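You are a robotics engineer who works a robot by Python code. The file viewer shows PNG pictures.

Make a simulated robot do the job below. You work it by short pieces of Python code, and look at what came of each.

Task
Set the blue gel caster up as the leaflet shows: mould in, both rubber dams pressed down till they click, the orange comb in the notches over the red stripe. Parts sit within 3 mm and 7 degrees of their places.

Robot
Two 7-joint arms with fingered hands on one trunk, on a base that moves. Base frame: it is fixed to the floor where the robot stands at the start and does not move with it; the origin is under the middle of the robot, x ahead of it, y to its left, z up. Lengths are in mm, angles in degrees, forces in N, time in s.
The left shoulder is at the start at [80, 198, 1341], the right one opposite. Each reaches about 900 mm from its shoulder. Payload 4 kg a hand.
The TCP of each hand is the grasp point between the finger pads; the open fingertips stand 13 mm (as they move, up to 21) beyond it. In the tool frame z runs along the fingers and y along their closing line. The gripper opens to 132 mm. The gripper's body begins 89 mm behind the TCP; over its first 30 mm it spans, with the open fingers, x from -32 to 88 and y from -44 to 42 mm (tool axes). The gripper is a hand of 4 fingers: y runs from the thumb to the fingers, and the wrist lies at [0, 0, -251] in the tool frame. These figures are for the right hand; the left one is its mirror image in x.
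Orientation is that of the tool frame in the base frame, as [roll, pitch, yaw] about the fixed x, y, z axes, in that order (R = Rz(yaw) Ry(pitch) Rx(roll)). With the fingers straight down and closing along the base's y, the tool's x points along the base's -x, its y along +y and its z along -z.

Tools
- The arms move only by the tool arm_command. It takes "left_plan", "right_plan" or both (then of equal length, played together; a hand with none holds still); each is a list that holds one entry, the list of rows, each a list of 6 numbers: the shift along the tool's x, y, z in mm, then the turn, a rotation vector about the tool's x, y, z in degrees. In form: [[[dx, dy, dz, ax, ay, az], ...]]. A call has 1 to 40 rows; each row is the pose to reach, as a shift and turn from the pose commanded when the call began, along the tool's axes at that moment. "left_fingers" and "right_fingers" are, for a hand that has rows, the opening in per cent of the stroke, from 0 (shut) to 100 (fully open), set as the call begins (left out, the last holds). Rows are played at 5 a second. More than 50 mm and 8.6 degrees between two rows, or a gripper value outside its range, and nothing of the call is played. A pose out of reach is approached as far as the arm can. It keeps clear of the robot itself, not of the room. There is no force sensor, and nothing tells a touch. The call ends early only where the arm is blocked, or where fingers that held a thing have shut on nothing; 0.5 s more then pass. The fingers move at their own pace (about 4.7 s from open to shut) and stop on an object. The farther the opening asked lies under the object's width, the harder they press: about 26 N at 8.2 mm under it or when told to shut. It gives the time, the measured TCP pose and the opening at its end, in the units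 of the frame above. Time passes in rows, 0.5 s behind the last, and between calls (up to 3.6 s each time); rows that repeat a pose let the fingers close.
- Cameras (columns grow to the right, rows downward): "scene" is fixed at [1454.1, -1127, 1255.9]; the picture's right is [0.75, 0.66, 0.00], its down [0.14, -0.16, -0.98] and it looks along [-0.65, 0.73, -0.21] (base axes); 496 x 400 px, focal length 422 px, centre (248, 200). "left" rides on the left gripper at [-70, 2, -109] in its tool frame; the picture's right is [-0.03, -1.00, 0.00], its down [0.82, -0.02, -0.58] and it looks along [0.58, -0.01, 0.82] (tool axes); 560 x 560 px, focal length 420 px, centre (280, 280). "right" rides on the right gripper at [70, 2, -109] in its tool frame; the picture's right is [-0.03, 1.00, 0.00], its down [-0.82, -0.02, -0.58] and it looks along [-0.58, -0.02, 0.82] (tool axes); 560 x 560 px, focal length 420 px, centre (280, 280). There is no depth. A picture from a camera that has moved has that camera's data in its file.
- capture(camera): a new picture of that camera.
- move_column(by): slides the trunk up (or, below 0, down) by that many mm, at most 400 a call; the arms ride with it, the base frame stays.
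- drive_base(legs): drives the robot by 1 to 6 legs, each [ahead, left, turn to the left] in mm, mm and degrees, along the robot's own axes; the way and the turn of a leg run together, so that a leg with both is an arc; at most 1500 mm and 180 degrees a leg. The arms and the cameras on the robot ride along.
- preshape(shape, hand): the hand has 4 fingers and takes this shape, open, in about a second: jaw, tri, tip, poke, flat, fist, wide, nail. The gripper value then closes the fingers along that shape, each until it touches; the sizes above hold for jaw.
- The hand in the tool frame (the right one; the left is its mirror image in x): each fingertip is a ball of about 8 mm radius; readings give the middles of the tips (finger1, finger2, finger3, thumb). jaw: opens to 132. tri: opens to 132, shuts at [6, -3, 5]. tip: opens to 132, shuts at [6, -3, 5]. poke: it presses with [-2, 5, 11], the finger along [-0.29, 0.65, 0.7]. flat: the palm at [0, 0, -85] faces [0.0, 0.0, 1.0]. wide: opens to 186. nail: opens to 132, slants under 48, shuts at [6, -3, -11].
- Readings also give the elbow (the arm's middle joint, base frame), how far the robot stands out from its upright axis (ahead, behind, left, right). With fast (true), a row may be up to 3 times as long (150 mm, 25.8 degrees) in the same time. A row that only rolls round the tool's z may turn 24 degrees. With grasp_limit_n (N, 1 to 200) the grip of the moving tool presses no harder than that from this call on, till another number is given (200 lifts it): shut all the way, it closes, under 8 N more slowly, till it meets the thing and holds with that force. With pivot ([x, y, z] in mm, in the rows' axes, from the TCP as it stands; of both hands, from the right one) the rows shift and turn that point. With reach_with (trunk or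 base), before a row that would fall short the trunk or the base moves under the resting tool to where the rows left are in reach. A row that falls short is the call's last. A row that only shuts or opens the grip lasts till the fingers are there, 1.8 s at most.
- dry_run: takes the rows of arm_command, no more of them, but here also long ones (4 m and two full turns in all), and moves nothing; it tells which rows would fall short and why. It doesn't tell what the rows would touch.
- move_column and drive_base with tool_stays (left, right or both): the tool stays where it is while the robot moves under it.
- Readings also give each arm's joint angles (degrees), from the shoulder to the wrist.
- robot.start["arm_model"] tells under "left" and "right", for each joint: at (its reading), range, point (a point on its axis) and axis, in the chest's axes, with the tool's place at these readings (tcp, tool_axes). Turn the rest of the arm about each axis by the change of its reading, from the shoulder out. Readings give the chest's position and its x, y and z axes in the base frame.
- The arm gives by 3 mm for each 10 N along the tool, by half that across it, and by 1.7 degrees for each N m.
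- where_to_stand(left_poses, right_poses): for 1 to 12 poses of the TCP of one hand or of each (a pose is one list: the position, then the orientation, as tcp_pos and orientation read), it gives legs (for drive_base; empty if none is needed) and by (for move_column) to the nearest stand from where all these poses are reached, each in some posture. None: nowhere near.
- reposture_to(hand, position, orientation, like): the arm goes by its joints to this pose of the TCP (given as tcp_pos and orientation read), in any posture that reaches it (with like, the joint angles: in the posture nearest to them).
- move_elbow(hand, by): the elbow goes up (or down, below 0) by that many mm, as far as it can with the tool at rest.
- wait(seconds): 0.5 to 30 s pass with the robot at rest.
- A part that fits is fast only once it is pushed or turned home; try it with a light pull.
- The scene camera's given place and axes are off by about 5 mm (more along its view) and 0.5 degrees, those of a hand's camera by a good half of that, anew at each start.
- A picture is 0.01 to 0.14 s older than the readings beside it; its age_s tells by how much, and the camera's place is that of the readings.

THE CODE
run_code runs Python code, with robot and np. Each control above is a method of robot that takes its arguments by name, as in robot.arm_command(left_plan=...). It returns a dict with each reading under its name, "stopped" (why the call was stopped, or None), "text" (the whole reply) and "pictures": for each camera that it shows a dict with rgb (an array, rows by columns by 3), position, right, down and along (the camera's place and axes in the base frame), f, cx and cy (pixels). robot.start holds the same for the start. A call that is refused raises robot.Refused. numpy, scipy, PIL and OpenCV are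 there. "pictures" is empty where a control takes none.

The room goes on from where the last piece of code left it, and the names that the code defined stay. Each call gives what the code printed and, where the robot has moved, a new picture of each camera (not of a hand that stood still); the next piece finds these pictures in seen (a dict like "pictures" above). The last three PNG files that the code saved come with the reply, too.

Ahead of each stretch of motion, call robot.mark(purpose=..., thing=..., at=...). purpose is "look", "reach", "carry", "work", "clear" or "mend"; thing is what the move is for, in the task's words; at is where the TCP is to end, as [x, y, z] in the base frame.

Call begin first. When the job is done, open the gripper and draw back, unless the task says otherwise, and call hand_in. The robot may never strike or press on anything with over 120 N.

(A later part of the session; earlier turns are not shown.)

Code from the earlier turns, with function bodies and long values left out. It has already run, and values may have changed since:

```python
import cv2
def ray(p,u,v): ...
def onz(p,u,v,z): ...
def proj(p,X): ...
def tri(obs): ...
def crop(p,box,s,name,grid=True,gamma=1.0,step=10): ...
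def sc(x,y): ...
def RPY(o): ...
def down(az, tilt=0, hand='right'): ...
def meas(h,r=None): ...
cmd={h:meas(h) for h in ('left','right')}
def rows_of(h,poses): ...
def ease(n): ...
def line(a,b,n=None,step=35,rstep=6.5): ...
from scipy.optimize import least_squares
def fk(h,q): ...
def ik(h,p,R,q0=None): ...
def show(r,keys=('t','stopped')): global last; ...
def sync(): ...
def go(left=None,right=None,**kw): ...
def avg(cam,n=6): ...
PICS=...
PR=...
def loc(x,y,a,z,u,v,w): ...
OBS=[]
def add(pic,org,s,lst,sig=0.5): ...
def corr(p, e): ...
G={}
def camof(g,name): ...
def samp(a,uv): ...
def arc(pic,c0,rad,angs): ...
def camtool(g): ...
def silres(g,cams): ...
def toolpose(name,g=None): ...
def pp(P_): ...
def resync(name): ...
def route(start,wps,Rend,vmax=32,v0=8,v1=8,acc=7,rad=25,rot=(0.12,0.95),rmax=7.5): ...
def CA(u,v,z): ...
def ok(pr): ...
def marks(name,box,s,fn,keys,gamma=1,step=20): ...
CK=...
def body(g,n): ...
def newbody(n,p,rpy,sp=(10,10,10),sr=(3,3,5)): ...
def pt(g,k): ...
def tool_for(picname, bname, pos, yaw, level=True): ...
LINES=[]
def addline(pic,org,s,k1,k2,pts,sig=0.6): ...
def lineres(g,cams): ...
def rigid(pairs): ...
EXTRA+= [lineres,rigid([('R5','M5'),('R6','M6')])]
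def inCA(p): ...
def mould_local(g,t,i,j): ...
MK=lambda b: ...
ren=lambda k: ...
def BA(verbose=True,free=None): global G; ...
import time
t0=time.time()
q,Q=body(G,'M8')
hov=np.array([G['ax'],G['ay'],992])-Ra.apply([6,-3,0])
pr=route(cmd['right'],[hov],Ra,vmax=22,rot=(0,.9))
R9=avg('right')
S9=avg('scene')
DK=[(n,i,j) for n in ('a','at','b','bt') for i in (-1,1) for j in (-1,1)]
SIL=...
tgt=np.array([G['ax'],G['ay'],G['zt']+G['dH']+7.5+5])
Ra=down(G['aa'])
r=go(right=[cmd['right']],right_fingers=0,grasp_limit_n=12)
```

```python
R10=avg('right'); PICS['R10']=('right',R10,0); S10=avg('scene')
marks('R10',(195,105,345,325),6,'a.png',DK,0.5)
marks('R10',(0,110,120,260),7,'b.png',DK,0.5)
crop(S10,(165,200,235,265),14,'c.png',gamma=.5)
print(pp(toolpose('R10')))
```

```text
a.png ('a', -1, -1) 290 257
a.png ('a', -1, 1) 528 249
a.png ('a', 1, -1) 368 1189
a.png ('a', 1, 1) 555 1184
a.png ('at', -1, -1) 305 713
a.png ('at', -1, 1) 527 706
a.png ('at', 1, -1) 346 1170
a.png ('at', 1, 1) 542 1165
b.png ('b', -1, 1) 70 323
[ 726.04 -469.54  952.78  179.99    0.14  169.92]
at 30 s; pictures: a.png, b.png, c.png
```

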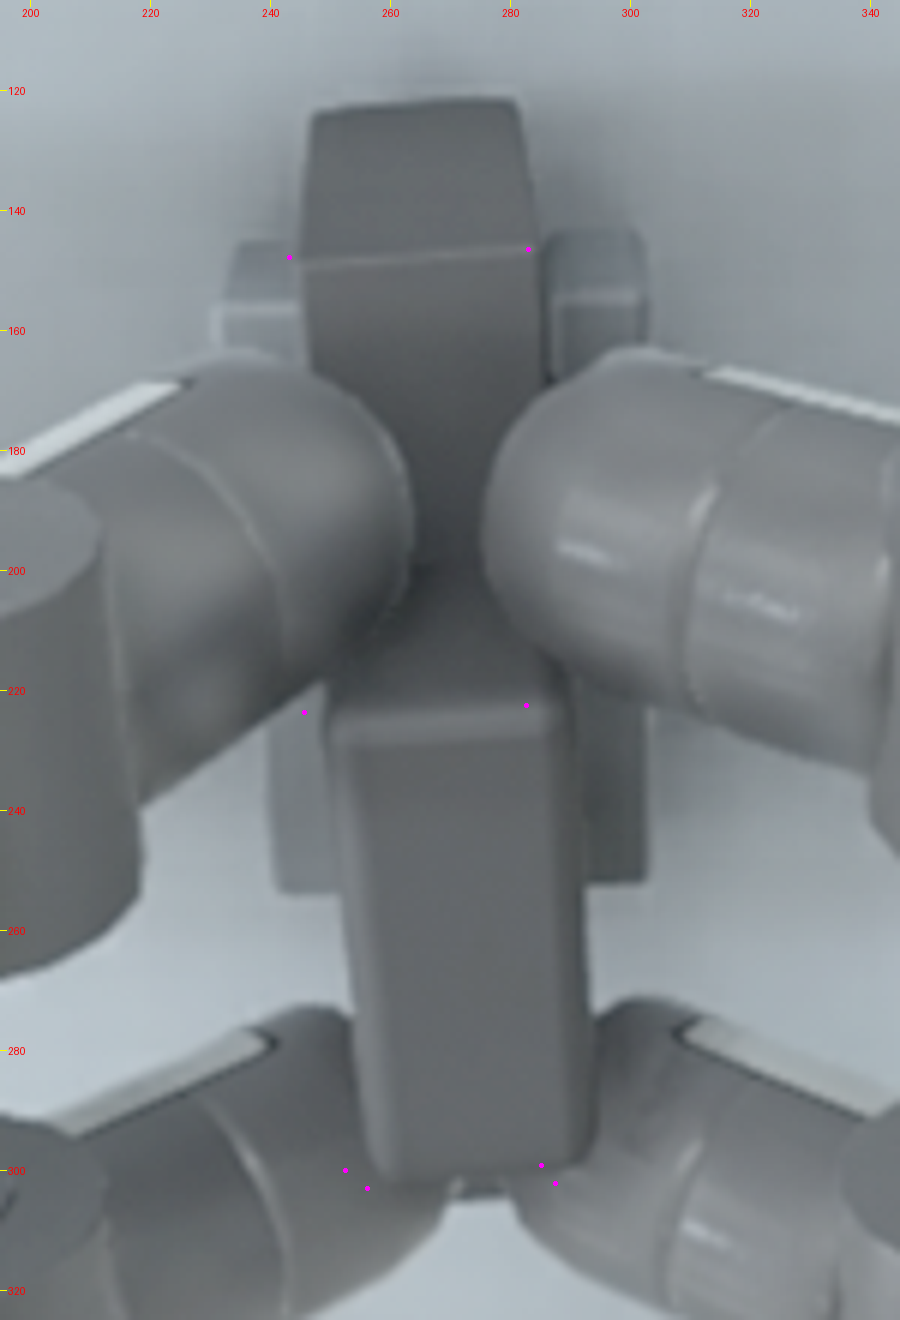

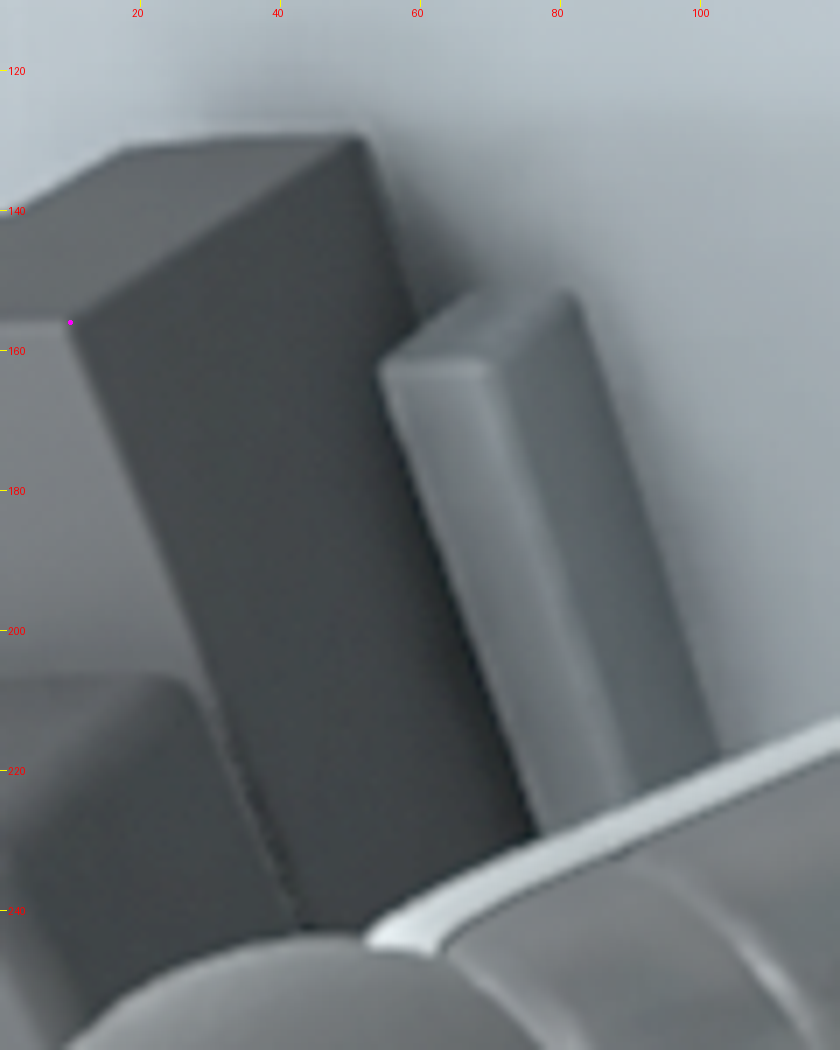

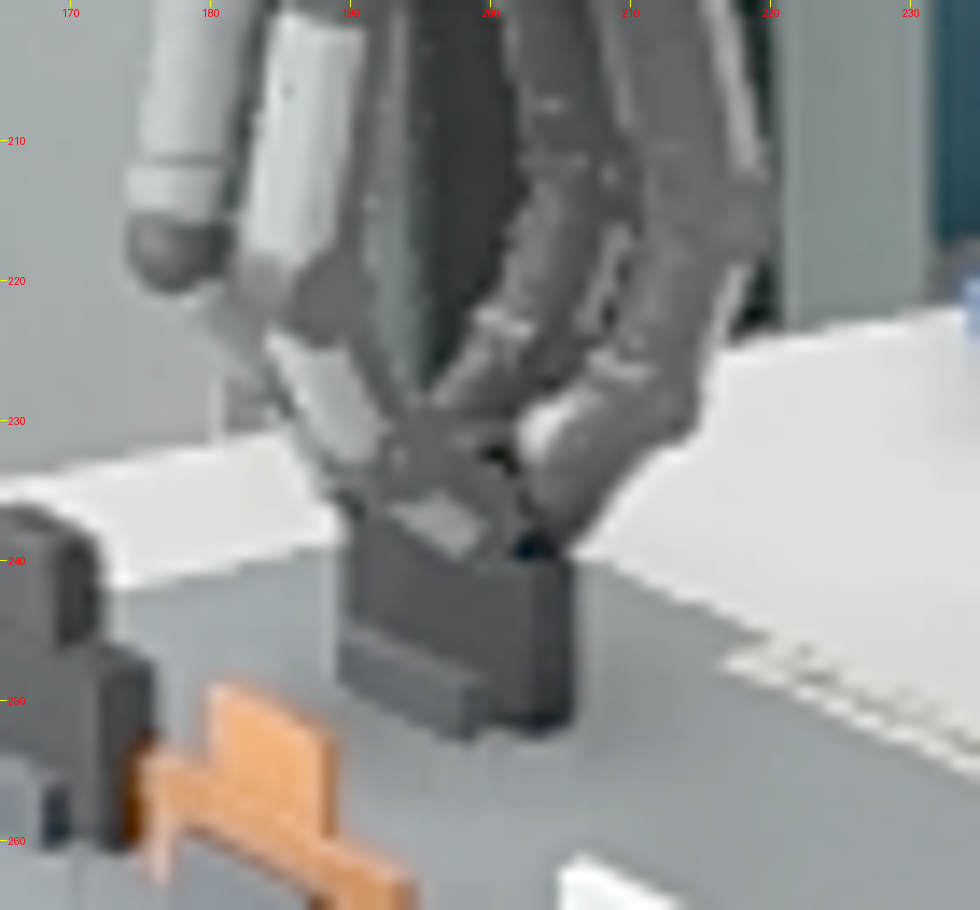

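```python
add('R10',(0,110),7,[(('b',-1,1),(66,321))],0.6)
add('R10',(0,0),1,[(('tray',1,1),(376,504.5))],1.2)
p0=cmd['right'][0]; Rc=down(G['ca']+90)
pr=route(cmd['right'],[p0+[0,0,62],CA(56.3,0,1016),CA(56.3,0,1000)],Rc,vmax=30,v1=6,rad=22,rot=(.13,.92)); print(len(pr))
if ok(pr+[(CA(56.3,0,955),Rc)]):
    robot.mark(purpose='carry',thing='rubber dam',at=CA(56.3,0,962).tolist())
    r=go(right=pr); print(r['right_fingertips'])
```

```text
14
every row is in reach
{'t': 33.3, 'stopped': None}
left [976.6, 81.2, 1182.0] [-179.9, -25.0, -71.4] w 132.2 q [0.8, 22.6, 48.9, 56.2, 137.1, 159.2, -38.0]
right [789.1, -257.7, 1000.6] [179.9, -0.1, -122.9] w 6.2 q [6.0, -33.1, 73.6, 69.8, 124.2, 142.4, -28.2]
chest [366.3, -29.2, 1427.5] base [360.7, -26.9, 0.4]
[[17.5, 8.2, 3.6], [-18.7, 8.1, 3.9], [-18.1, -7.6, 4.4], [20.7, -7.3, 3.7]]
at 33 s; pictures: scene, right
```

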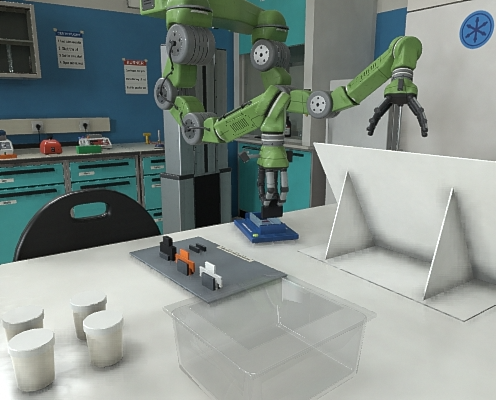

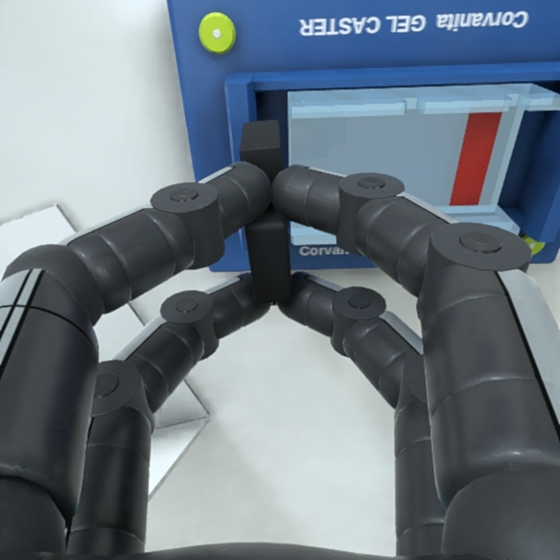

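```python
R11=avg('right'); PICS['R11']=('right',R11,0); S11=avg('scene')
marks('R11',(190,0,350,165),8,'a.png',CK+[('wtoe',1,-1)]+MK('M8'),0.5)
marks('R11',(190,160,350,320),8,'b.png',CK+MK('M8'),0.45)
marks('R11',(430,40,560,280),6,'c.png',CK+MK('M8'),0.8)
```

```text
a.png ('wooe', 1, -1) 267 650
a.png ('wioe', 1, -1) 444 643
a.png ('wii0', 1, -1) 482 649
a.png ('bub', 1, -1) 184 238
a.png ('wtoe', 1, -1) 423 644
a.png ('M', 'M8', 'b', 1, -1) 740 701
a.png ('M', 'M8', 't', 1, -1) 771 819
a.png ('M', 'M8', 'f', 1, -1) 743 792
b.png ('pl', 1, 1) 142 892
b.png ('wooe', 1, 1) 404 714
b.png ('wioe', 1, 1) 544 710
b.png ('wii0', 1, 1) 556 446
b.png ('M', 'M8', 'b', 1, 1) 768 448
b.png ('M', 'M8', 't', 1, 1) 797 665
b.png ('M', 'M8', 'f', 1, 1) 766 388
c.png ('pl', -1, 1) 735 1331
c.png ('wooe', -1, 1) 736 1201
c.png ('wioe', -1, 1) 629 1204
c.png ('wii0', -1, -1) 757 180
c.png ('wii0', -1, 1) 498 1008
c.png ('bub', -1, 1) 604 1227
c.png ('M', 'M8', 'b', -1, -1) 597 233
c.png ('M', 'M8', 'b', -1, 1) 374 1019
c.png ('M', 'M8', 't', -1, 1) 508 1180
c.png ('M', 'M8', 's', -1, -1) 448 308
c.png ('M', 'M8', 's', -1, 1) 276 978
c.png ('M', 'M8', 's', 1, -1) 244 315
c.png ('M', 'M8', 's', 1, 1) 102 983
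c.png ('M', 'M8', 'f', -1, -1) 581 303
c.png ('M', 'M8', 'f', -1, 1) 390 973
at 33 s; pictures: a.png, b.png, c.png
```

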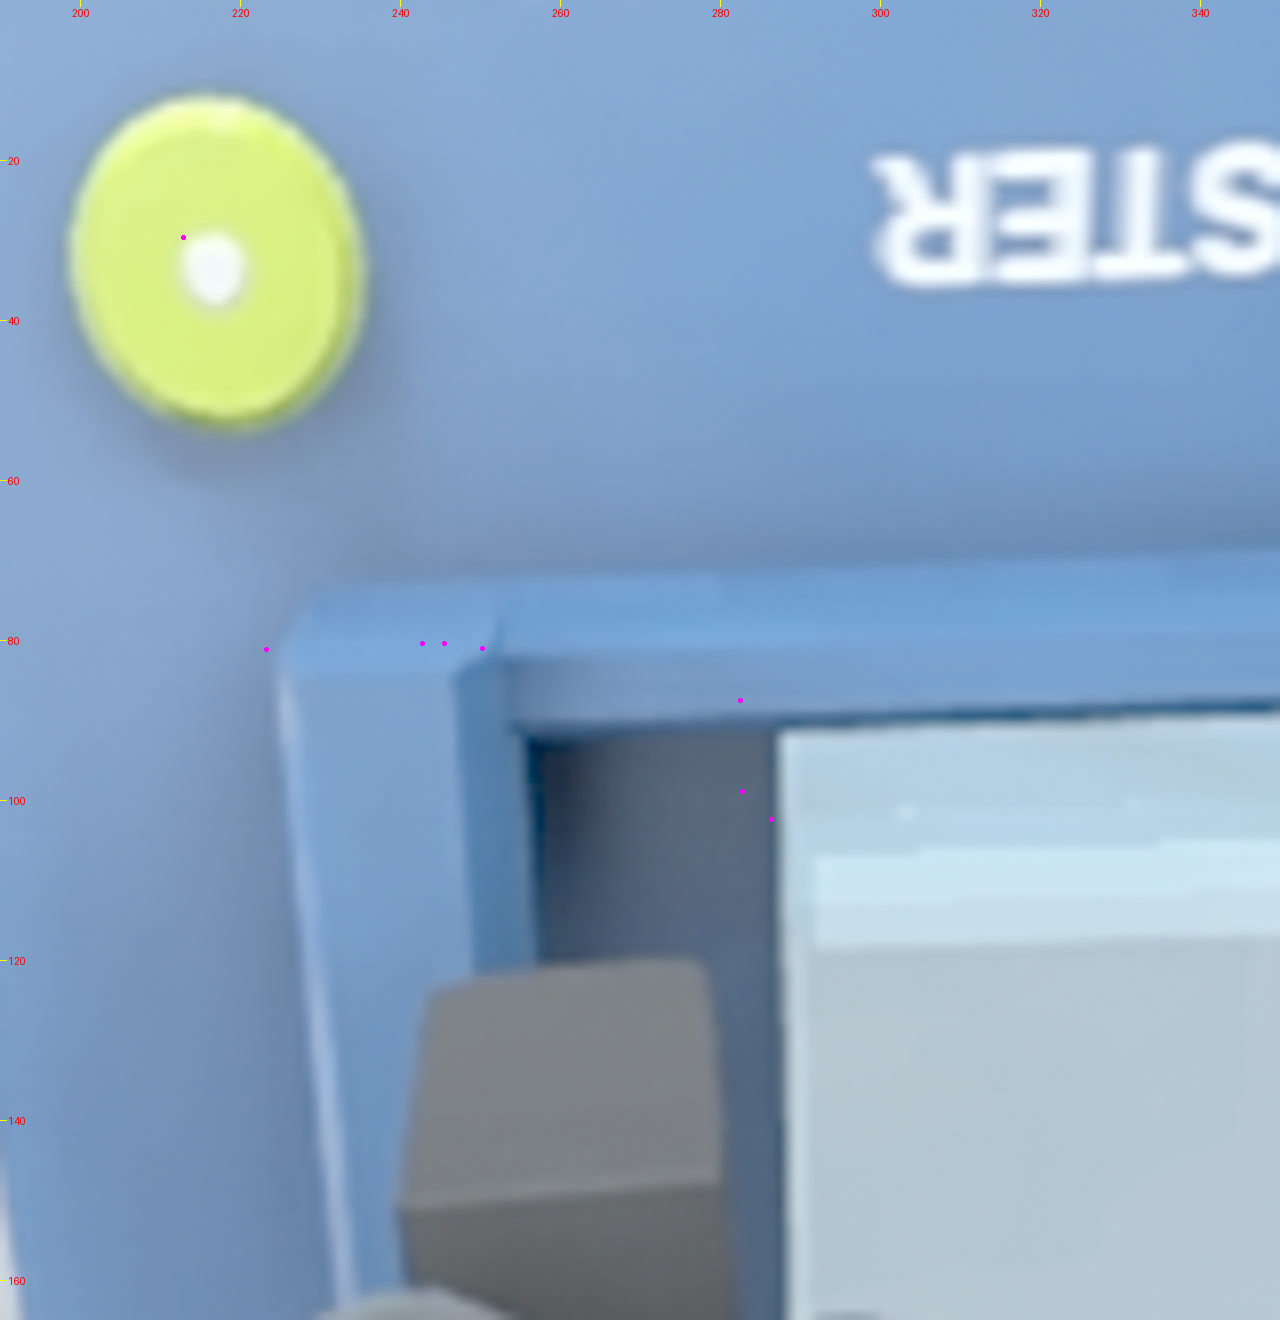

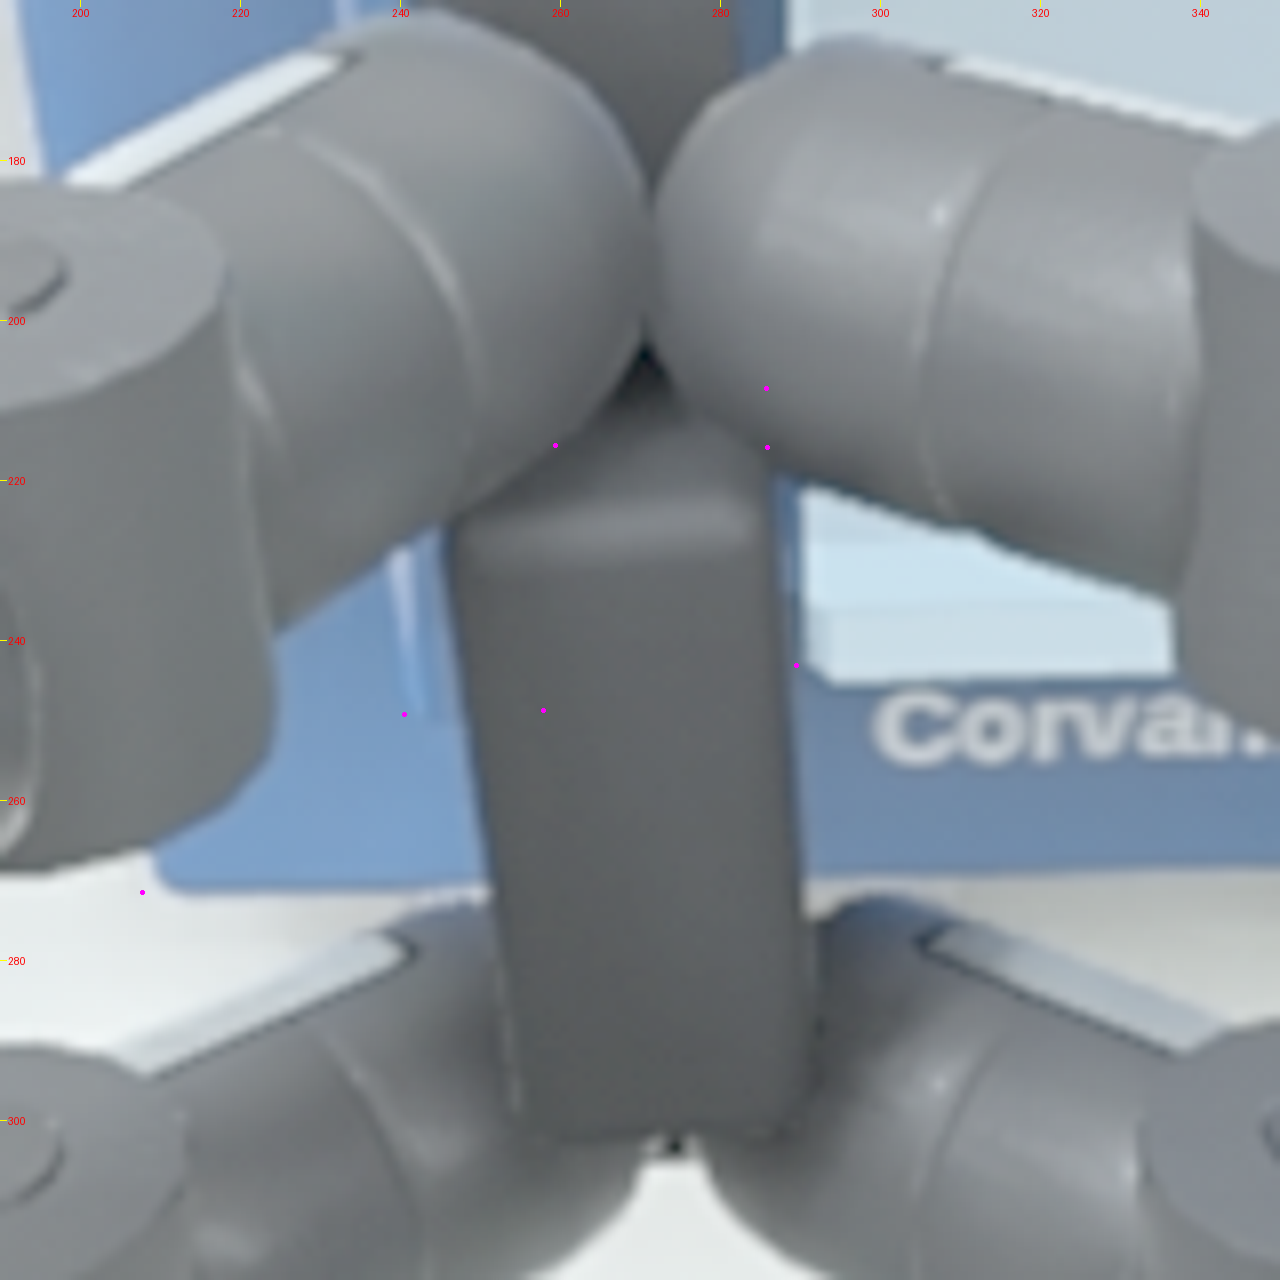

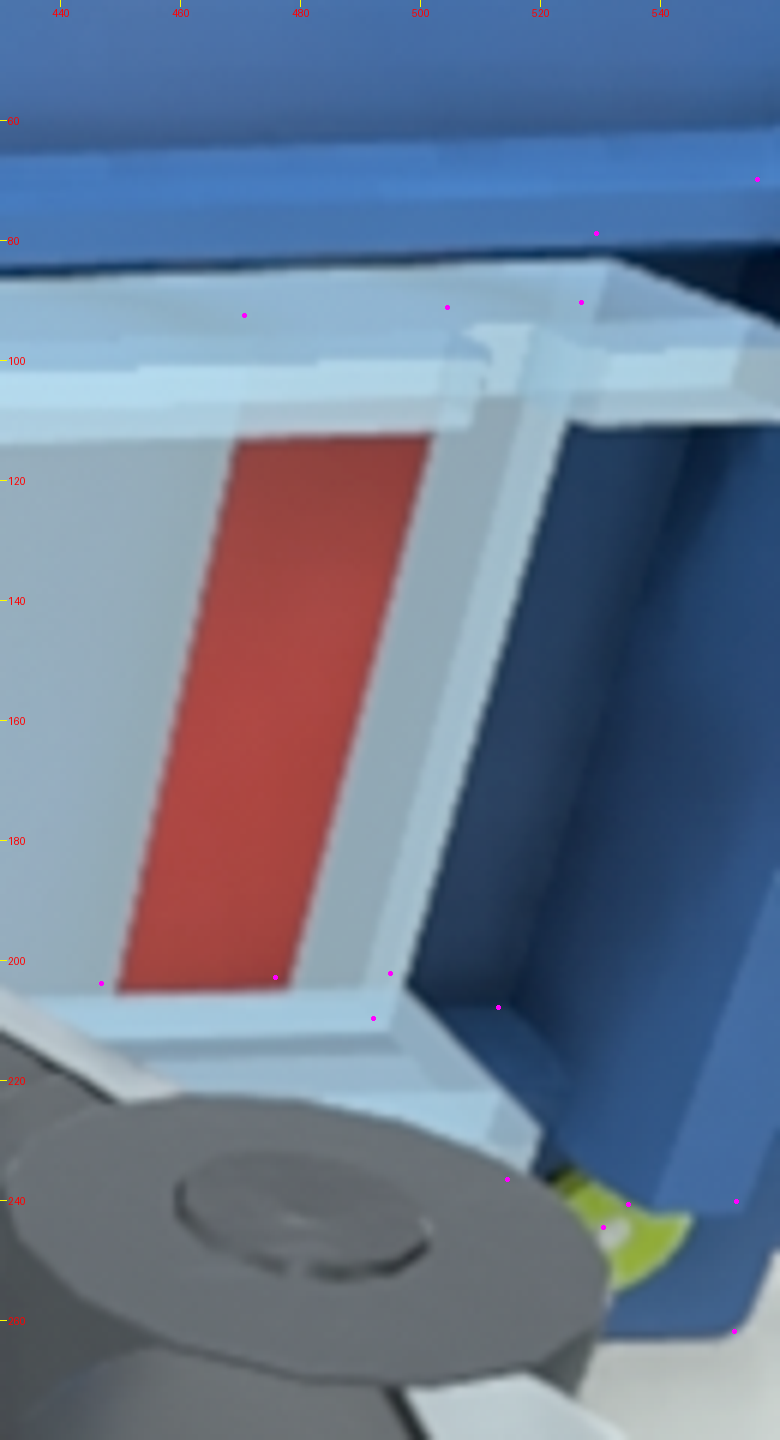

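```python
_pt1=pt
PR['db']=(2.5,1);PR['dbT']=(11.5,1);PR['dbL']=(57.6,.7)
def dam_local(g,t,i,j):
    return np.array({'s':(i*g['dL']/2,j*g['dT']/2,g['dH']),'b':(i*g['dbL']/2,j*g['dbT']/2,g['db']),'t':(i*g['dl']/2,j*g['dt']/2,g['dh'])}[t])
def pt(g,k):
    if k[0]=='D':
        p,R=body(g,k[1]); return p+R.apply(dam_local(g,*k[2:]))
    if k[0] in('a','b') and len(k)>3 and k[3]==0.04:
        n=k[0]; return loc(g[n+'x'],g[n+'y'],g[n+'a'],g['zt'],*dam_local(g,'b',k[1],k[2]))
    return _pt1(g,k)
add('R11',(190,0),8,[(('bub',1,-1),(214,269)),(('wooe',1,-1),(280,680)),(('wtoe',1,-1),(455,675)),(('M','M8','b',1,-1),(777,729)),(('M','M8','t',1,-1),(813,856)),(('M','M8','ti',1,-1),(814,950))],0.6)
add('R11',(190,160),8,[(('pl',1,1),(160,897)),(('M','M8','t',1,1),(830,686))],0.7)
add('R11',(430,40),6,[(('pl',-1,1),(742,1338)),(('bub',-1,1),(613,1233)),(('wooe',-1,1),(742,1213)),(('M','M8','s',-1,1),(289,989)),(('M','M8','s',1,1),(115,995)),(('M','M8','f',-1,1),(405,986)),(('M','M8','b',-1,-1),(612,257))],0.7)
newbody('D11',cmd['right'][0]-[0,0,46],[0,0,G['ca']+90],sr=(4,4,5))
add('R11',(190,0),8,[(('D','D11')+k,v) for k,v in [(('s',-1,-1),(397,1209)),(('s',-1,1),(722,1181)),(('b',-1,-1),(428,988)),(('b',-1,1),(706,962))]],0.5)
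add('R11',(190,160),8,[(('D','D11')+k,v) for k,v in [(('t',-1,-1),(455,534)),(('t',-1,1),(765,510)),(('t',1,-1),(520,1143)),(('t',1,1),(795,1132))]],0.9)
addline('R11',(190,160),8,('D','D11','s',1,-1),('D','D11','s',1,1),[(675,1161)])
newbody('D10',[G['ax'],G['ay'],G['zt']],[0,0,G['aa']],sp=(5,5,.5),sr=(4,1,5))
add('R10',(195,105),6,[(('D','D10')+k,v) for k,v in [(('s',-1,-1),(299,266)),(('s',-1,1),(539,249)),(('b',-1,-1),(311,114)),(('b',-1,1),(519,100))]],0.5)
add('R10',(195,105),6,[(('D','D10')+k,v) for k,v in [(('t',-1,-1),(330,722)),(('t',-1,1),(560,708)),(('t',1,-1),(372,1183)),(('t',1,1),(582,1172))]],0.9)
addline('R10',(195,105),6,('D','D10','s',1,-1),('D','D10','s',1,1),[(480,1201)])
BA()
def rel(n,b):
    p,R=toolpose(n);q,Q=body(G,b);print(n,'in tool',R.inv().apply(q-p),(down(0)*R.inv()*Q).as_euler('xyz',degrees=True),'| in caster',inCA(q),Q.as_euler('xyz',degrees=True)-[0,0,G['ca']+90])
rel('R10','D10');rel('R11','D11');print(inCA(body(G,'M8')[0]),pp(toolpose('R11')),pp(cmd['right']))
```

```text
rms 0.5249593732003759
  out R11 ('wooe', 1, -1) [ 1.72 -0.18]
zt 906.06±0.63; tx 794.21±0.60; ty -517.61±0.49; ta -9.75±0.12; tL 339.35±1.00; tW 198.11±0.71; mx 868.77±0.48; my -500.26±0.41; ma -9.82±0.12; mL 100.40±0.25; mW 58.30±0.15; mH 30.67±0.28; ax 726.39±0.36; ay -470.66±0.35; aa -9.91±0.18; bx 712.75±0.40; by -549.51±0.49; ba -10.06±0.29; dL 57.60±0.19; dT 11.56±0.11; dH 32.26±0.43; dl 26.87±0.14; dt 10.39±0.12; dh 49.76±0.41; ox 808.58±0.80; oy -581.14±0.70; oa -9.81±0.59; oL 72.46±1.24; oT 3.97±0.48; oH 32.82±0.70; ol 30.06±1.48; oh 48.60±0.60; cx 741.48±0.32; cy -229.96±0.30; ca -32.72±0.08; cz 916.02±0.67; cL 187.00±0.46; cW 127.66±0.32; Lo 142.34±0.37; Li 126.10±0.32; Wo 71.07±0.20; Wi 62.04±0.28; He 24.64±0.20; Hs 12.41±0.43; bu 75.74±0.19; bv 50.16±0.16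; bh 3.88±0.26; cT 12.24±0.73; tipr 7.98±0.08; tipz -0.06±0.55; mc 1.25±0.05; ft 4.73±0.30; wt 4.26±0.05; s0 -41.02±0.11; s1 -27.18±0.10; Ws 68.97±0.34; Wb 59.23±0.20; mb 4.16±0.33; Lt 127.99±0.34; M8X 740.85±0.33; M8Y -228.87±0.30; M8Z 916.12±0.68; M8r -0.03±0.09; M8p -0.07±0.09; M8w -32.77±0.11; db 4.15±0.81; dbT 11.87±0.18; dbL 57.39±0.41; D11X 790.96±0.46; D11Y -259.63±0.46; D11Z 955.13±0.80; D11r -1.78±0.32; D11p 0.68±0.36; D11w 59.22±0.37; D10X 726.93±0.48; D10Y -471.12±0.48; D10Z 906.73±0.46; D10r -2.09±0.30; D10p -0.58±0.34; D10w -9.02±0.38; right0 2.72±0.20; right1 1.27±0.37; right2 3.23±0.50; right3 -0.07±0.07; right4 -0.12±0.08; right5 0.25±0.06
R10 in tool [-0.79 -1.43 45.84] [-2.11 -0.42  1.09] | in caster [ 118.11 -210.77   -9.28] [ -2.09  -0.58 -66.3 ]
R11 in tool [-0.21 -1.98 45.46] [-1.73  0.58  2.17] | in caster [57.66  1.78 39.11] [-1.78  0.68  1.94]
[-1.12  0.58  0.1 ] [ 789.19 -258.64 1000.59 -179.95   -0.1  -122.95] [ 788.94 -260.65 1000.    180.      0.   -122.72]
at 33 s; pictures: none, as the robot has not moved
```

```python
def delta_for(picname,bname,pos,yaw):
    # commanded pose that brings the held body to pos / yaw, as a change from the pose of that picture
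    p,R=toolpose(picname);pT,RT=tool_for(picname,bname,pos,yaw)
    return cmd['right'][0]+pT-p,RT*R.inv()*cmd['right'][1]
pS,RS=delta_for('R11','D11',CA(56.4,0,G['cz']),G['ca']+90); print(pp((pS,RS)))
pr=[(pS+[0,0,z],RS) for z in (35,30,24,18,12,8)]
r=go(right=pr); print(r['right_fingertips'])
R12=avg('right'); PICS['R12']=('right',R12,0)
crop(R12,(170,80,380,330),5,'a.png',gamma=.5)
```

```text
[ 787.85 -262.62  960.93  178.2     0.62 -124.67]
{'t': 34.8, 'stopped': None}
left [976.6, 81.3, 1182.0] [-179.9, -25.0, -71.4] w 132.2 q [0.8, 22.5, 48.3, 56.6, 137.5, 158.7, -37.7]
right [786.9, -258.5, 970.4] [178.2, 0.7, -124.6] w 6.2 q [7.3, -30.8, 68.0, 68.7, 130.3, 136.2, -22.9]
chest [366.1, -27.9, 1429.7] base [360.7, -26.9, 0.4]
[[17.5, 8.2, 3.6], [-18.7, 8.1, 3.9], [-18.1, -7.6, 4.4], [20.7, -7.3, 3.7]]
at 35 s; pictures: scene, right, a.png
```

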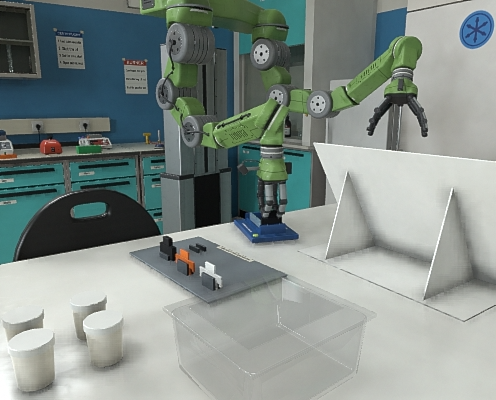

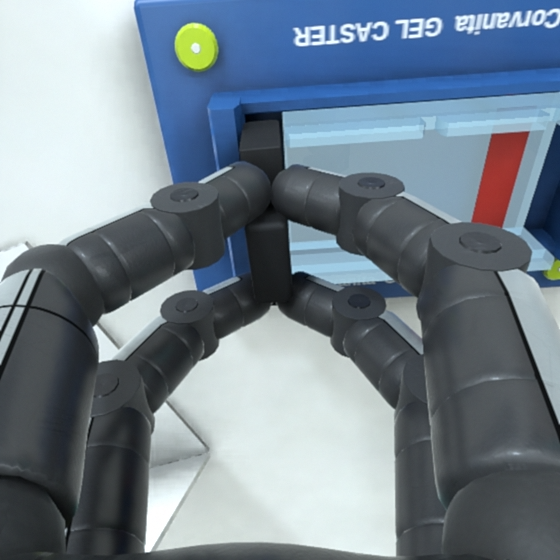

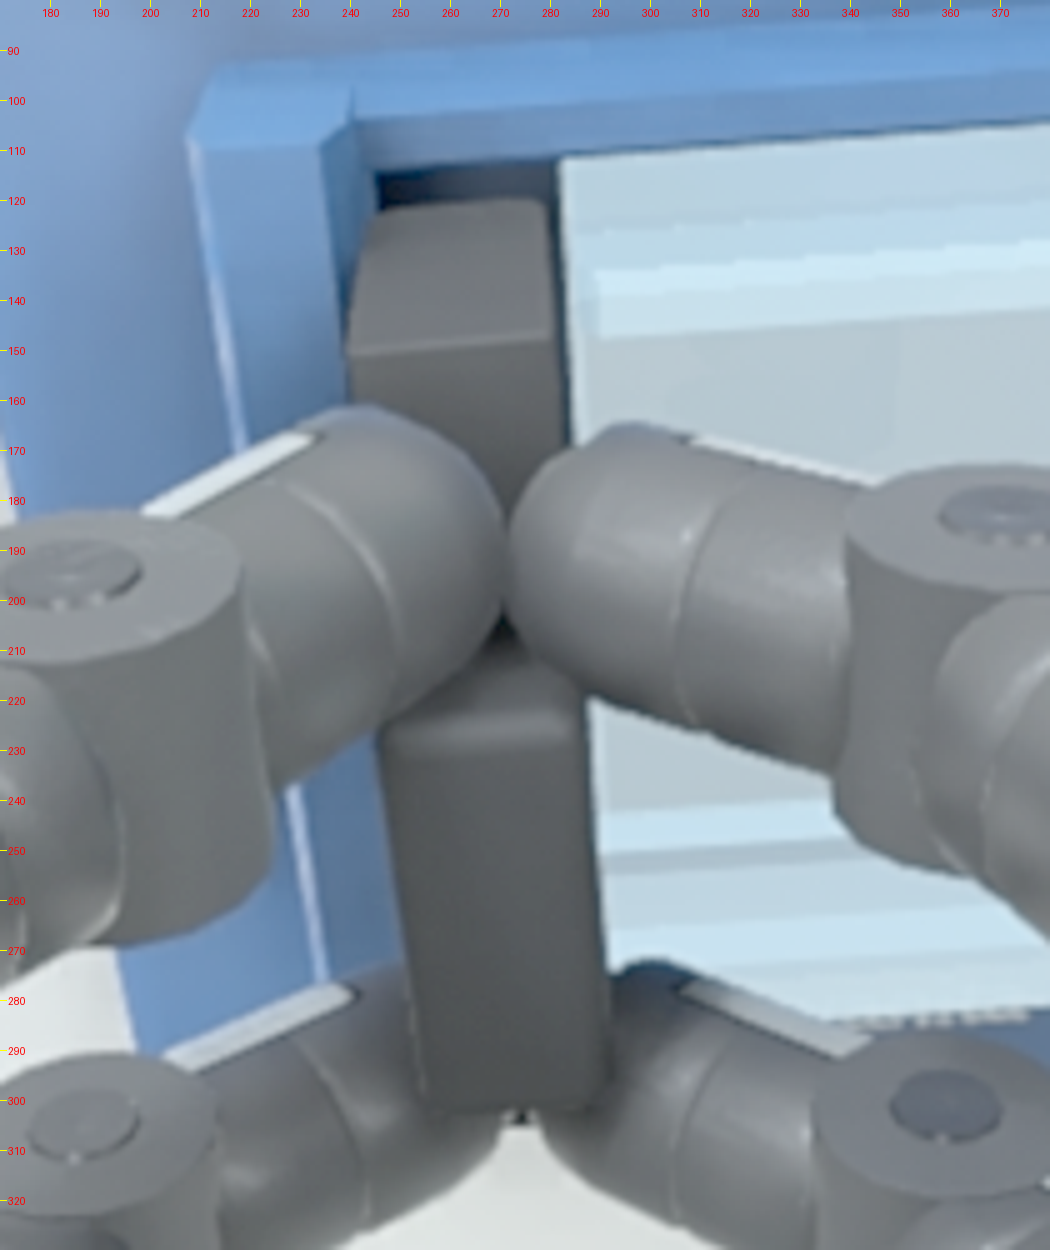

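```python
def blob(pic,uv,r=9):
    u,v=map(int,uv);a=pic['rgb'][max(v-r,0):v+r+1,max(u-r,0):u+r+1].astype(float)
    w=a[...,2]/np.maximum(a[...,1],1);w=np.clip(w-(w.max()+np.median(w))/2,0,None)>0
    yy,xx=np.nonzero(w);return (max(u-r,0)+xx.mean()+.5,max(v-r,0)+yy.mean()+.5)
b=blob(R12,(196,48));print(b)
add('R12',(0,0),1,[(('bub',1,-1),b)],.6)
add('R12',(170,80),5,[(('wooe',1,-1),(186,152)),(('wtoe',1,-1),(319,146)),(('M','M8','b',1,-1),(559,157)),(('M','M8','t',1,-1),(594,271)),(('M','M8','ti',1,-1),(597,338))],0.8)
addline('R12',(170,80),5,('M','M8','t',-1,1),('M','M8','t',1,1),[(900,1019),(1040,1011)])
addline('R12',(170,80),5,('pl',1,-1),('pl',1,1),[(116,955),(135,1055)])
newbody('D12',CA(56.4,0,925),[0,0,G['ca']+90],sr=(4,4,5))
add('R12',(170,80),5,[(('D','D12')+k,v) for k,v in [(('s',-1,-1),(348,356)),(('s',-1,1),(551,338)),(('b',-1,-1),(367,217)),(('b',-1,1),(541,201)),(('t',-1,-1),(384,733)),(('t',-1,1),(578,719)),(('t',1,-1),(425,1114)),(('t',1,1),(597,1107))]],0.7)
EXTRA.append(rigid([('R11','D11'),('R12','D12')]))
BA(free=[]); rel('R12','D12'); print(pp(toolpose('R12')),pp(cmd['right']))
```

```text
(np.float64(195.91772151898735), np.float64(48.348101265822784))
rms 0.5543747802244839
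  out R11 ('wooe', 1, -1) [ 1.72 -0.18]
  out R12 ('wooe', 1, -1) [2.65 0.19]
D12X 789.35±0.18; D12Y -259.49±0.16; D12Z 924.04±0.38; D12r -0.21±0.15; D12p -0.17±0.16; D12w 57.56±0.16
R12 in tool [-0.18 -1.99 45.49] [-1.76  0.54  2.14] | in caster [56.23  1.03  8.02] [-0.21 -0.17  0.28]
[ 788.34 -259.65  969.56  178.43    0.66 -124.59] [ 787.85 -262.62  968.93  178.2     0.62 -124.67]
at 35 s; pictures: none, as the robot has not moved
```

```python
vdir=CA(0,1,0)-CA(0,0,0); udir=CA(1,0,0)-CA(0,0,0)
pS=pS-0.8*vdir+0.2*udir
robot.mark(purpose='work',thing='rubber dam',at=pS.tolist())
r=go(right=[(pS+[0,0,z],RS) for z in (4.5,1,-2,-5,-8)]); print(r['right_fingertips'])
R13=avg('right'); PICS['R13']=('right',R13,0); S13=avg('scene')
crop(R13,(170,80,380,330),5,'a.png',gamma=.5)
crop(S13,(225,180,305,250),12,'c.png',gamma=.6)
```

```text
{'t': 36.1, 'stopped': None}
left [975.4, 81.1, 1184.0] [-179.9, -25.1, -71.5] w 132.2 q [0.8, 22.7, 48.0, 56.7, 137.7, 158.5, -37.5]
right [788.0, -258.7, 961.0] [178.7, 0.8, -124.5] w 7.4 q [7.4, -29.7, 65.5, 69.0, 131.9, 133.7, -21.3]
chest [362.6, -27.5, 1430.8] base [360.6, -26.9, 0.4]
[[17.5, 8.2, 3.6], [-18.7, 8.1, 3.9], [-18.1, -7.6, 4.4], [20.7, -7.3, 3.7]]
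at 36 s; pictures: scene, right, a.png, c.png
```

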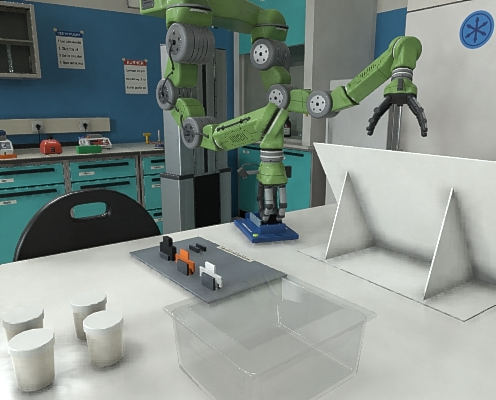

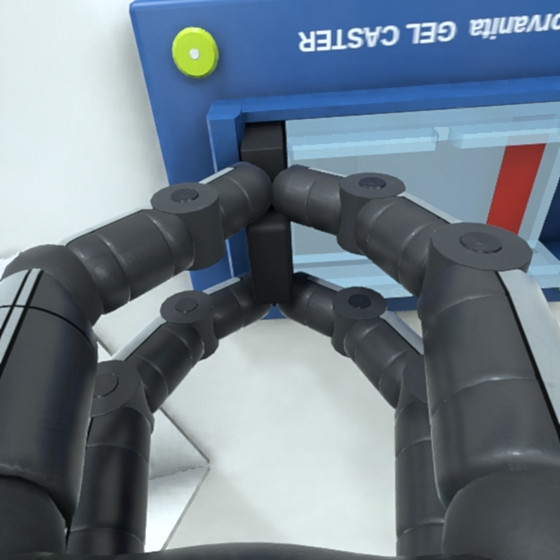

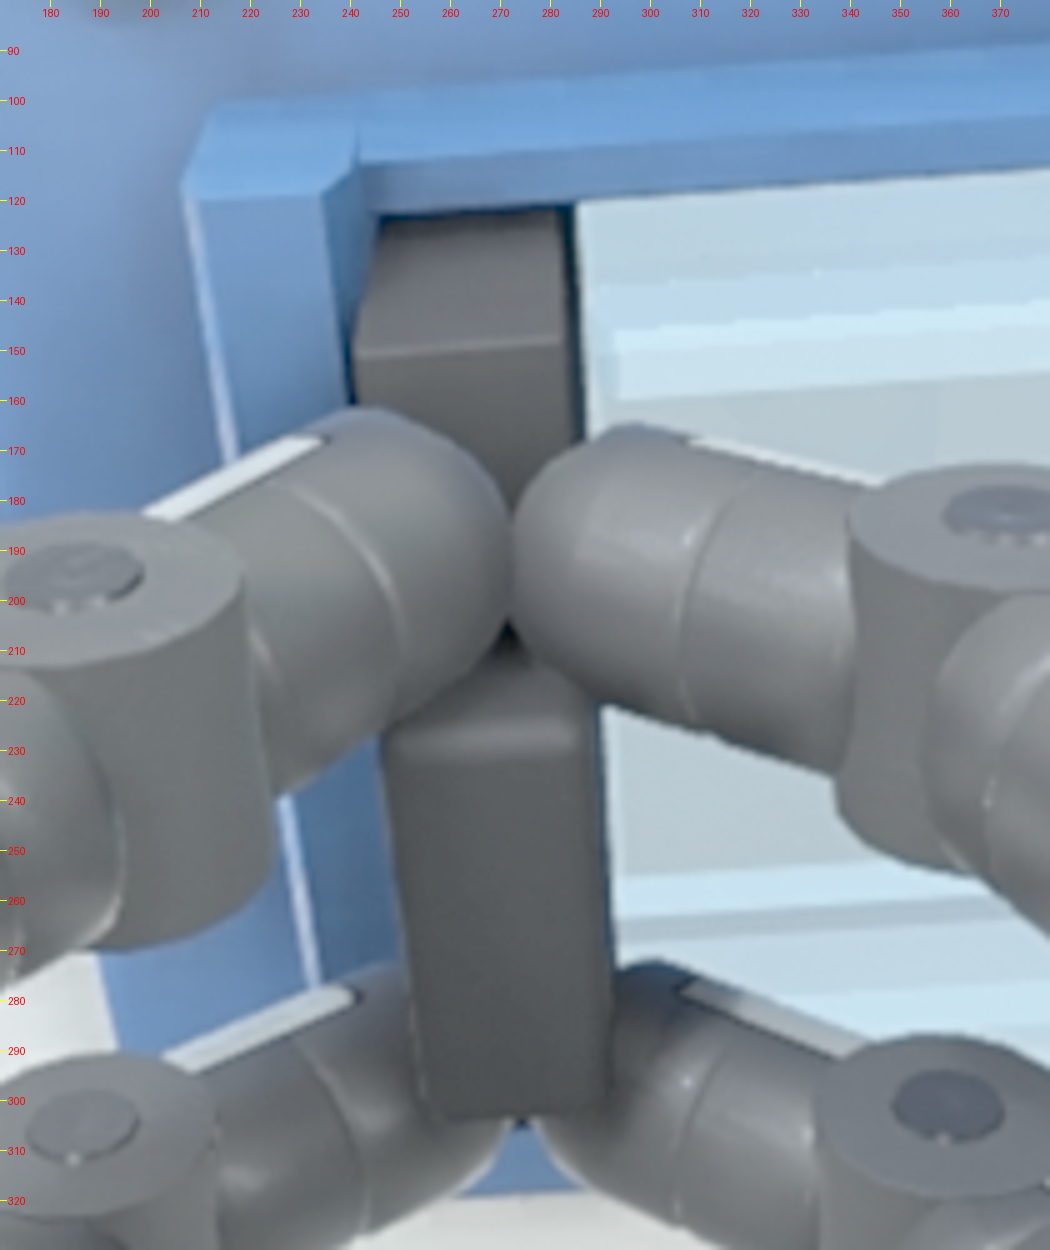

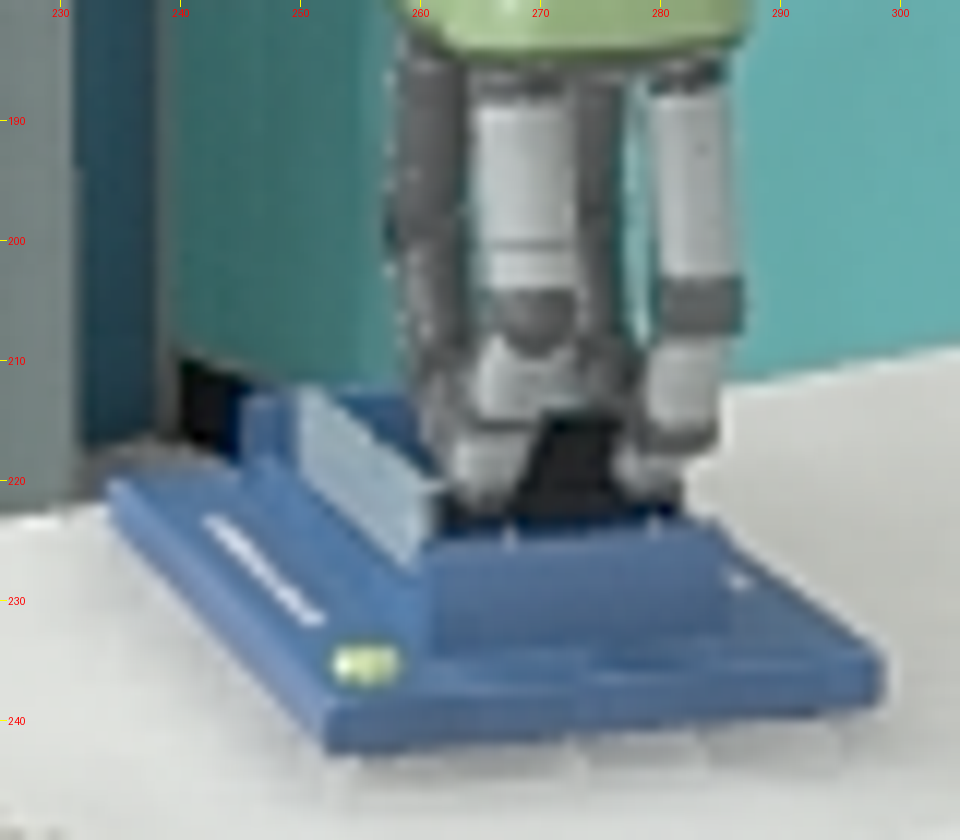

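```python
r=go(right=[(pS+[0,0,z],RS) for z in (-3,0.5,2.5)])
R14=avg('right'); PICS['R14']=('right',R14,0); S14=avg('scene')
crop(R14,(170,80,380,330),5,'a.png',gamma=.5)
crop(S14,(225,180,305,250),12,'c.png',gamma=.6)
def track(A,B,pts,win=15):
    f=lambda p:(255*(cv2.cvtColor(p['rgb'],cv2.COLOR_RGB2GRAY)/255.)**.6).astype(np.uint8)
    p0=np.float32(pts).reshape(-1,1,2)
    p1,st,_=cv2.calcOpticalFlowPyrLK(f(A),f(B),p0,None,winSize=(win,win),maxLevel=2,criteria=(3,50,.001))
    return (p1-p0).reshape(-1,2)
TP=[(194,54),(302,34),(440,140),(504,145),(210,463),(281,149),(243,151)]
print(track(R13,R14,TP).tolist()); print(track(R13,R12,TP).tolist())
print(pp(toolpose('R13')),pp(toolpose('R14')))
```

```text
{'t': 37.0, 'stopped': None}
left [976.9, 80.8, 1182.1] [-179.9, -25.0, -71.4] w 132.2 q [0.8, 22.5, 48.4, 56.6, 137.5, 158.8, -37.7]
right [788.1, -260.0, 963.1] [178.2, 0.6, -124.6] w 7.4 q [7.4, -30.3, 66.6, 68.9, 131.0, 135.1, -22.1]
chest [367.1, -29.3, 1429.8] base [360.7, -26.8, 0.4]
[[-2.51898193359375, 0.32016754150390625], [-3.497283935546875, 0.3719062805175781], [-3.6998291015625, -1.23760986328125], [-5.985137939453125, -1.8353271484375], [-1.593963623046875, -1.846343994140625], [-2.7266845703125, -0.669189453125], [-1.3944854736328125, -0.3855743408203125]]
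[[1.446624755859375, -5.844635009765625], [-5.008209228515625, -4.751682281494141], [-12.915130615234375, -11.013519287109375], [-14.21405029296875, -12.197189331054688], [-0.492401123046875, -12.243072509765625], [-2.883880615234375, -0.969818115234375], [-0.622711181640625, -0.413909912109375]]
[ 789.61 -258.89  960.39  178.75    0.82 -124.58] [ 787.42 -259.06  963.84  178.28    0.61 -124.65]
at 37 s; pictures: scene, a.png, c.png
```

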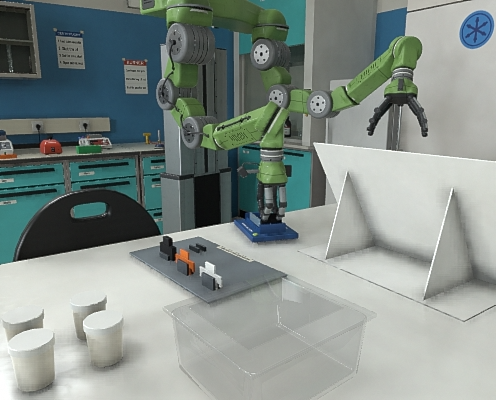

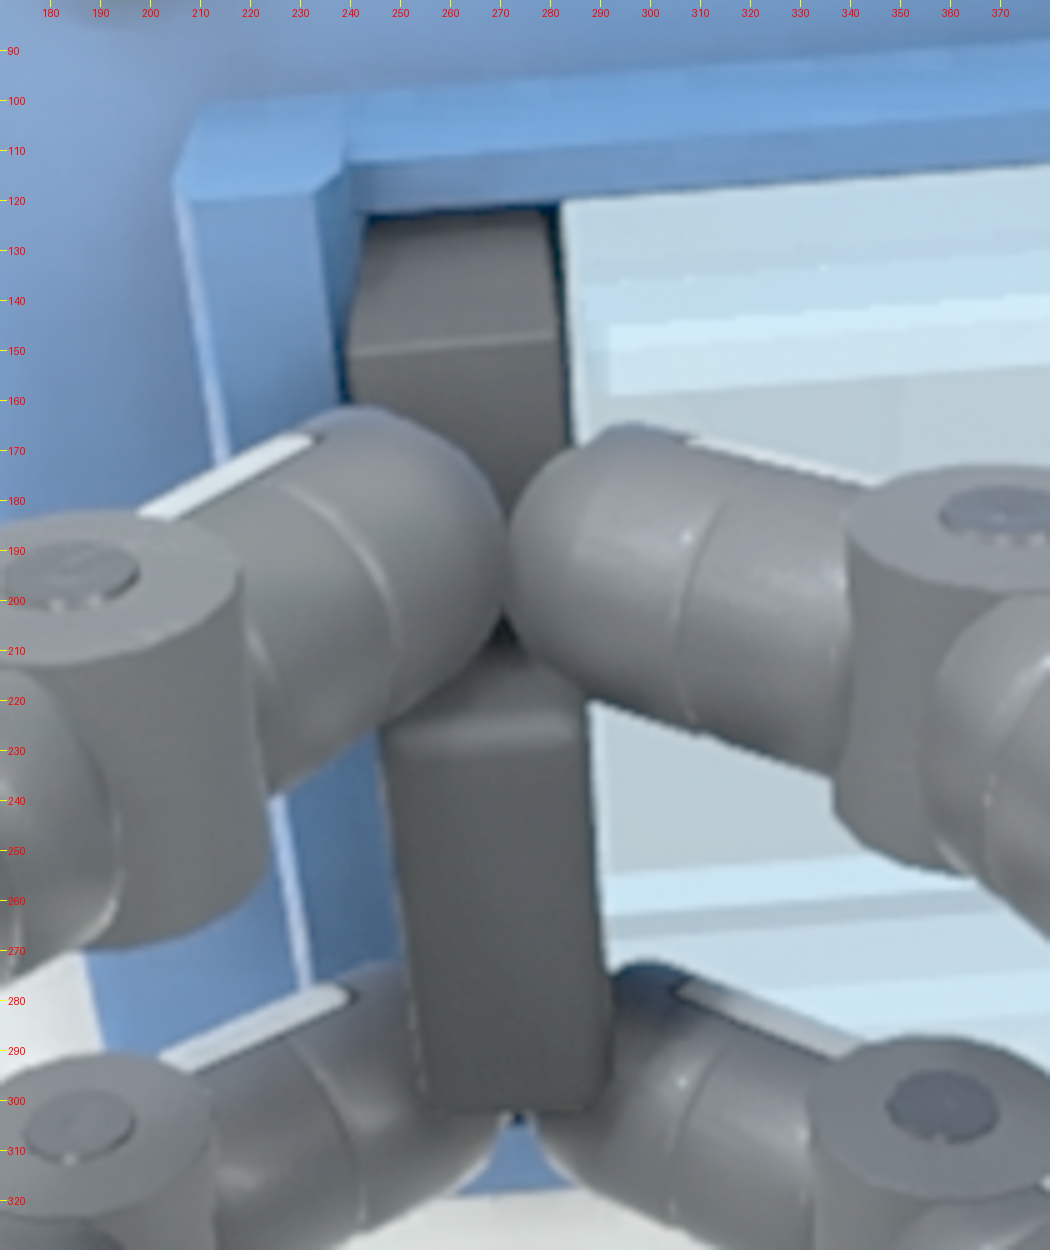

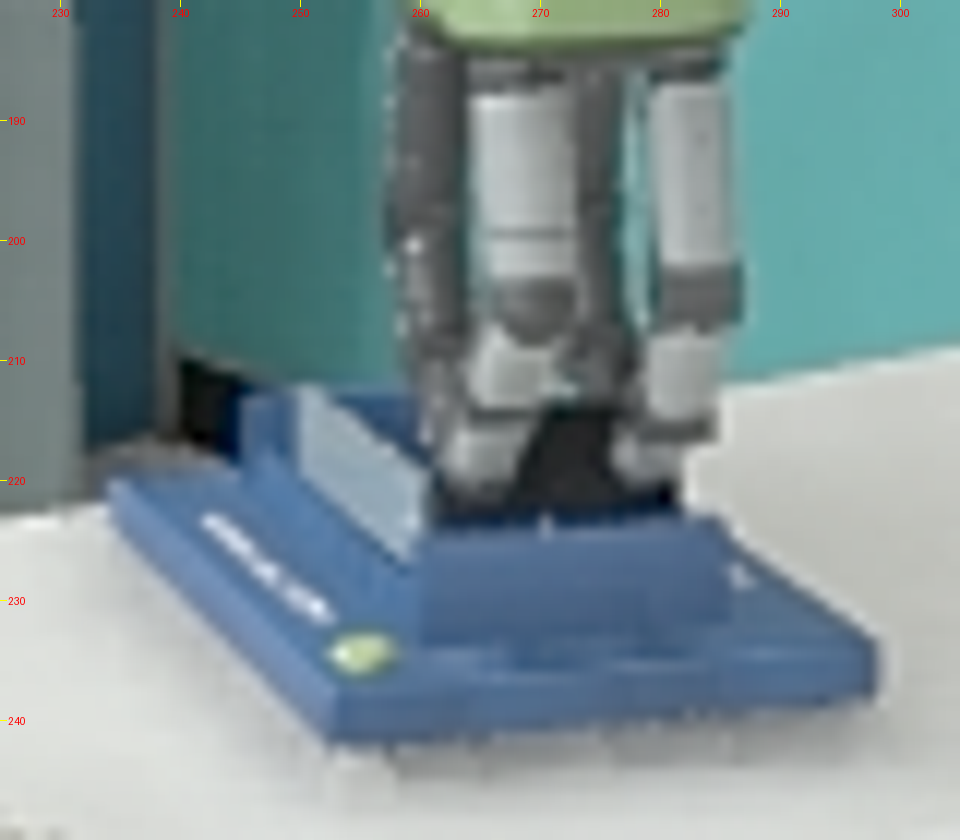

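```python
robot.mark(purpose='clear',thing='rubber dam',at=(pS+[0,0,35]).tolist())
r=go(right=[(pS+[0,0,0],RS)]*2,right_fingers=24)
print(r['right_fingertips'])
if r['right_gripper_width']>18:
    Rb=down(G['ba']); hov=np.array([G['bx'],G['by']-1.5,976])
    pr=route(cmd['right'],[pS+[0,0,42],hov+[0,0,24],hov],Rb,vmax=34,v0=10,v1=8,rad=20,rot=(.1,.92)); print(len(pr))
    if ok(pr):
        robot.mark(purpose='reach',thing='rubber dam',at=[G['bx'],G['by'],951])
        r=go(right=pr)
        R15=avg('right'); PICS['R15']=('right',R15,0)
        marks('R15',(200,95,340,285),7,'a.png',DK,0.5)
```

```text
{'t': 37.9, 'stopped': None}
left [976.7, 80.9, 1182.0] [-179.9, -25.0, -71.4] w 132.2 q [0.8, 22.5, 48.3, 56.6, 137.5, 158.7, -37.7]
right [787.6, -259.5, 963.1] [178.2, 0.6, -124.5] w 12.5 q [7.4, -30.1, 66.3, 68.9, 131.2, 134.8, -22.0]
chest [366.7, -29.1, 1430.0] base [360.7, -26.9, 0.4]
[[18.5, 12.0, 4.4], [-17.5, 12.1, 3.8], [-18.3, -13.3, 5.1], [20.4, -11.6, 3.8]]
at 38 s; pictures: scene, right
```

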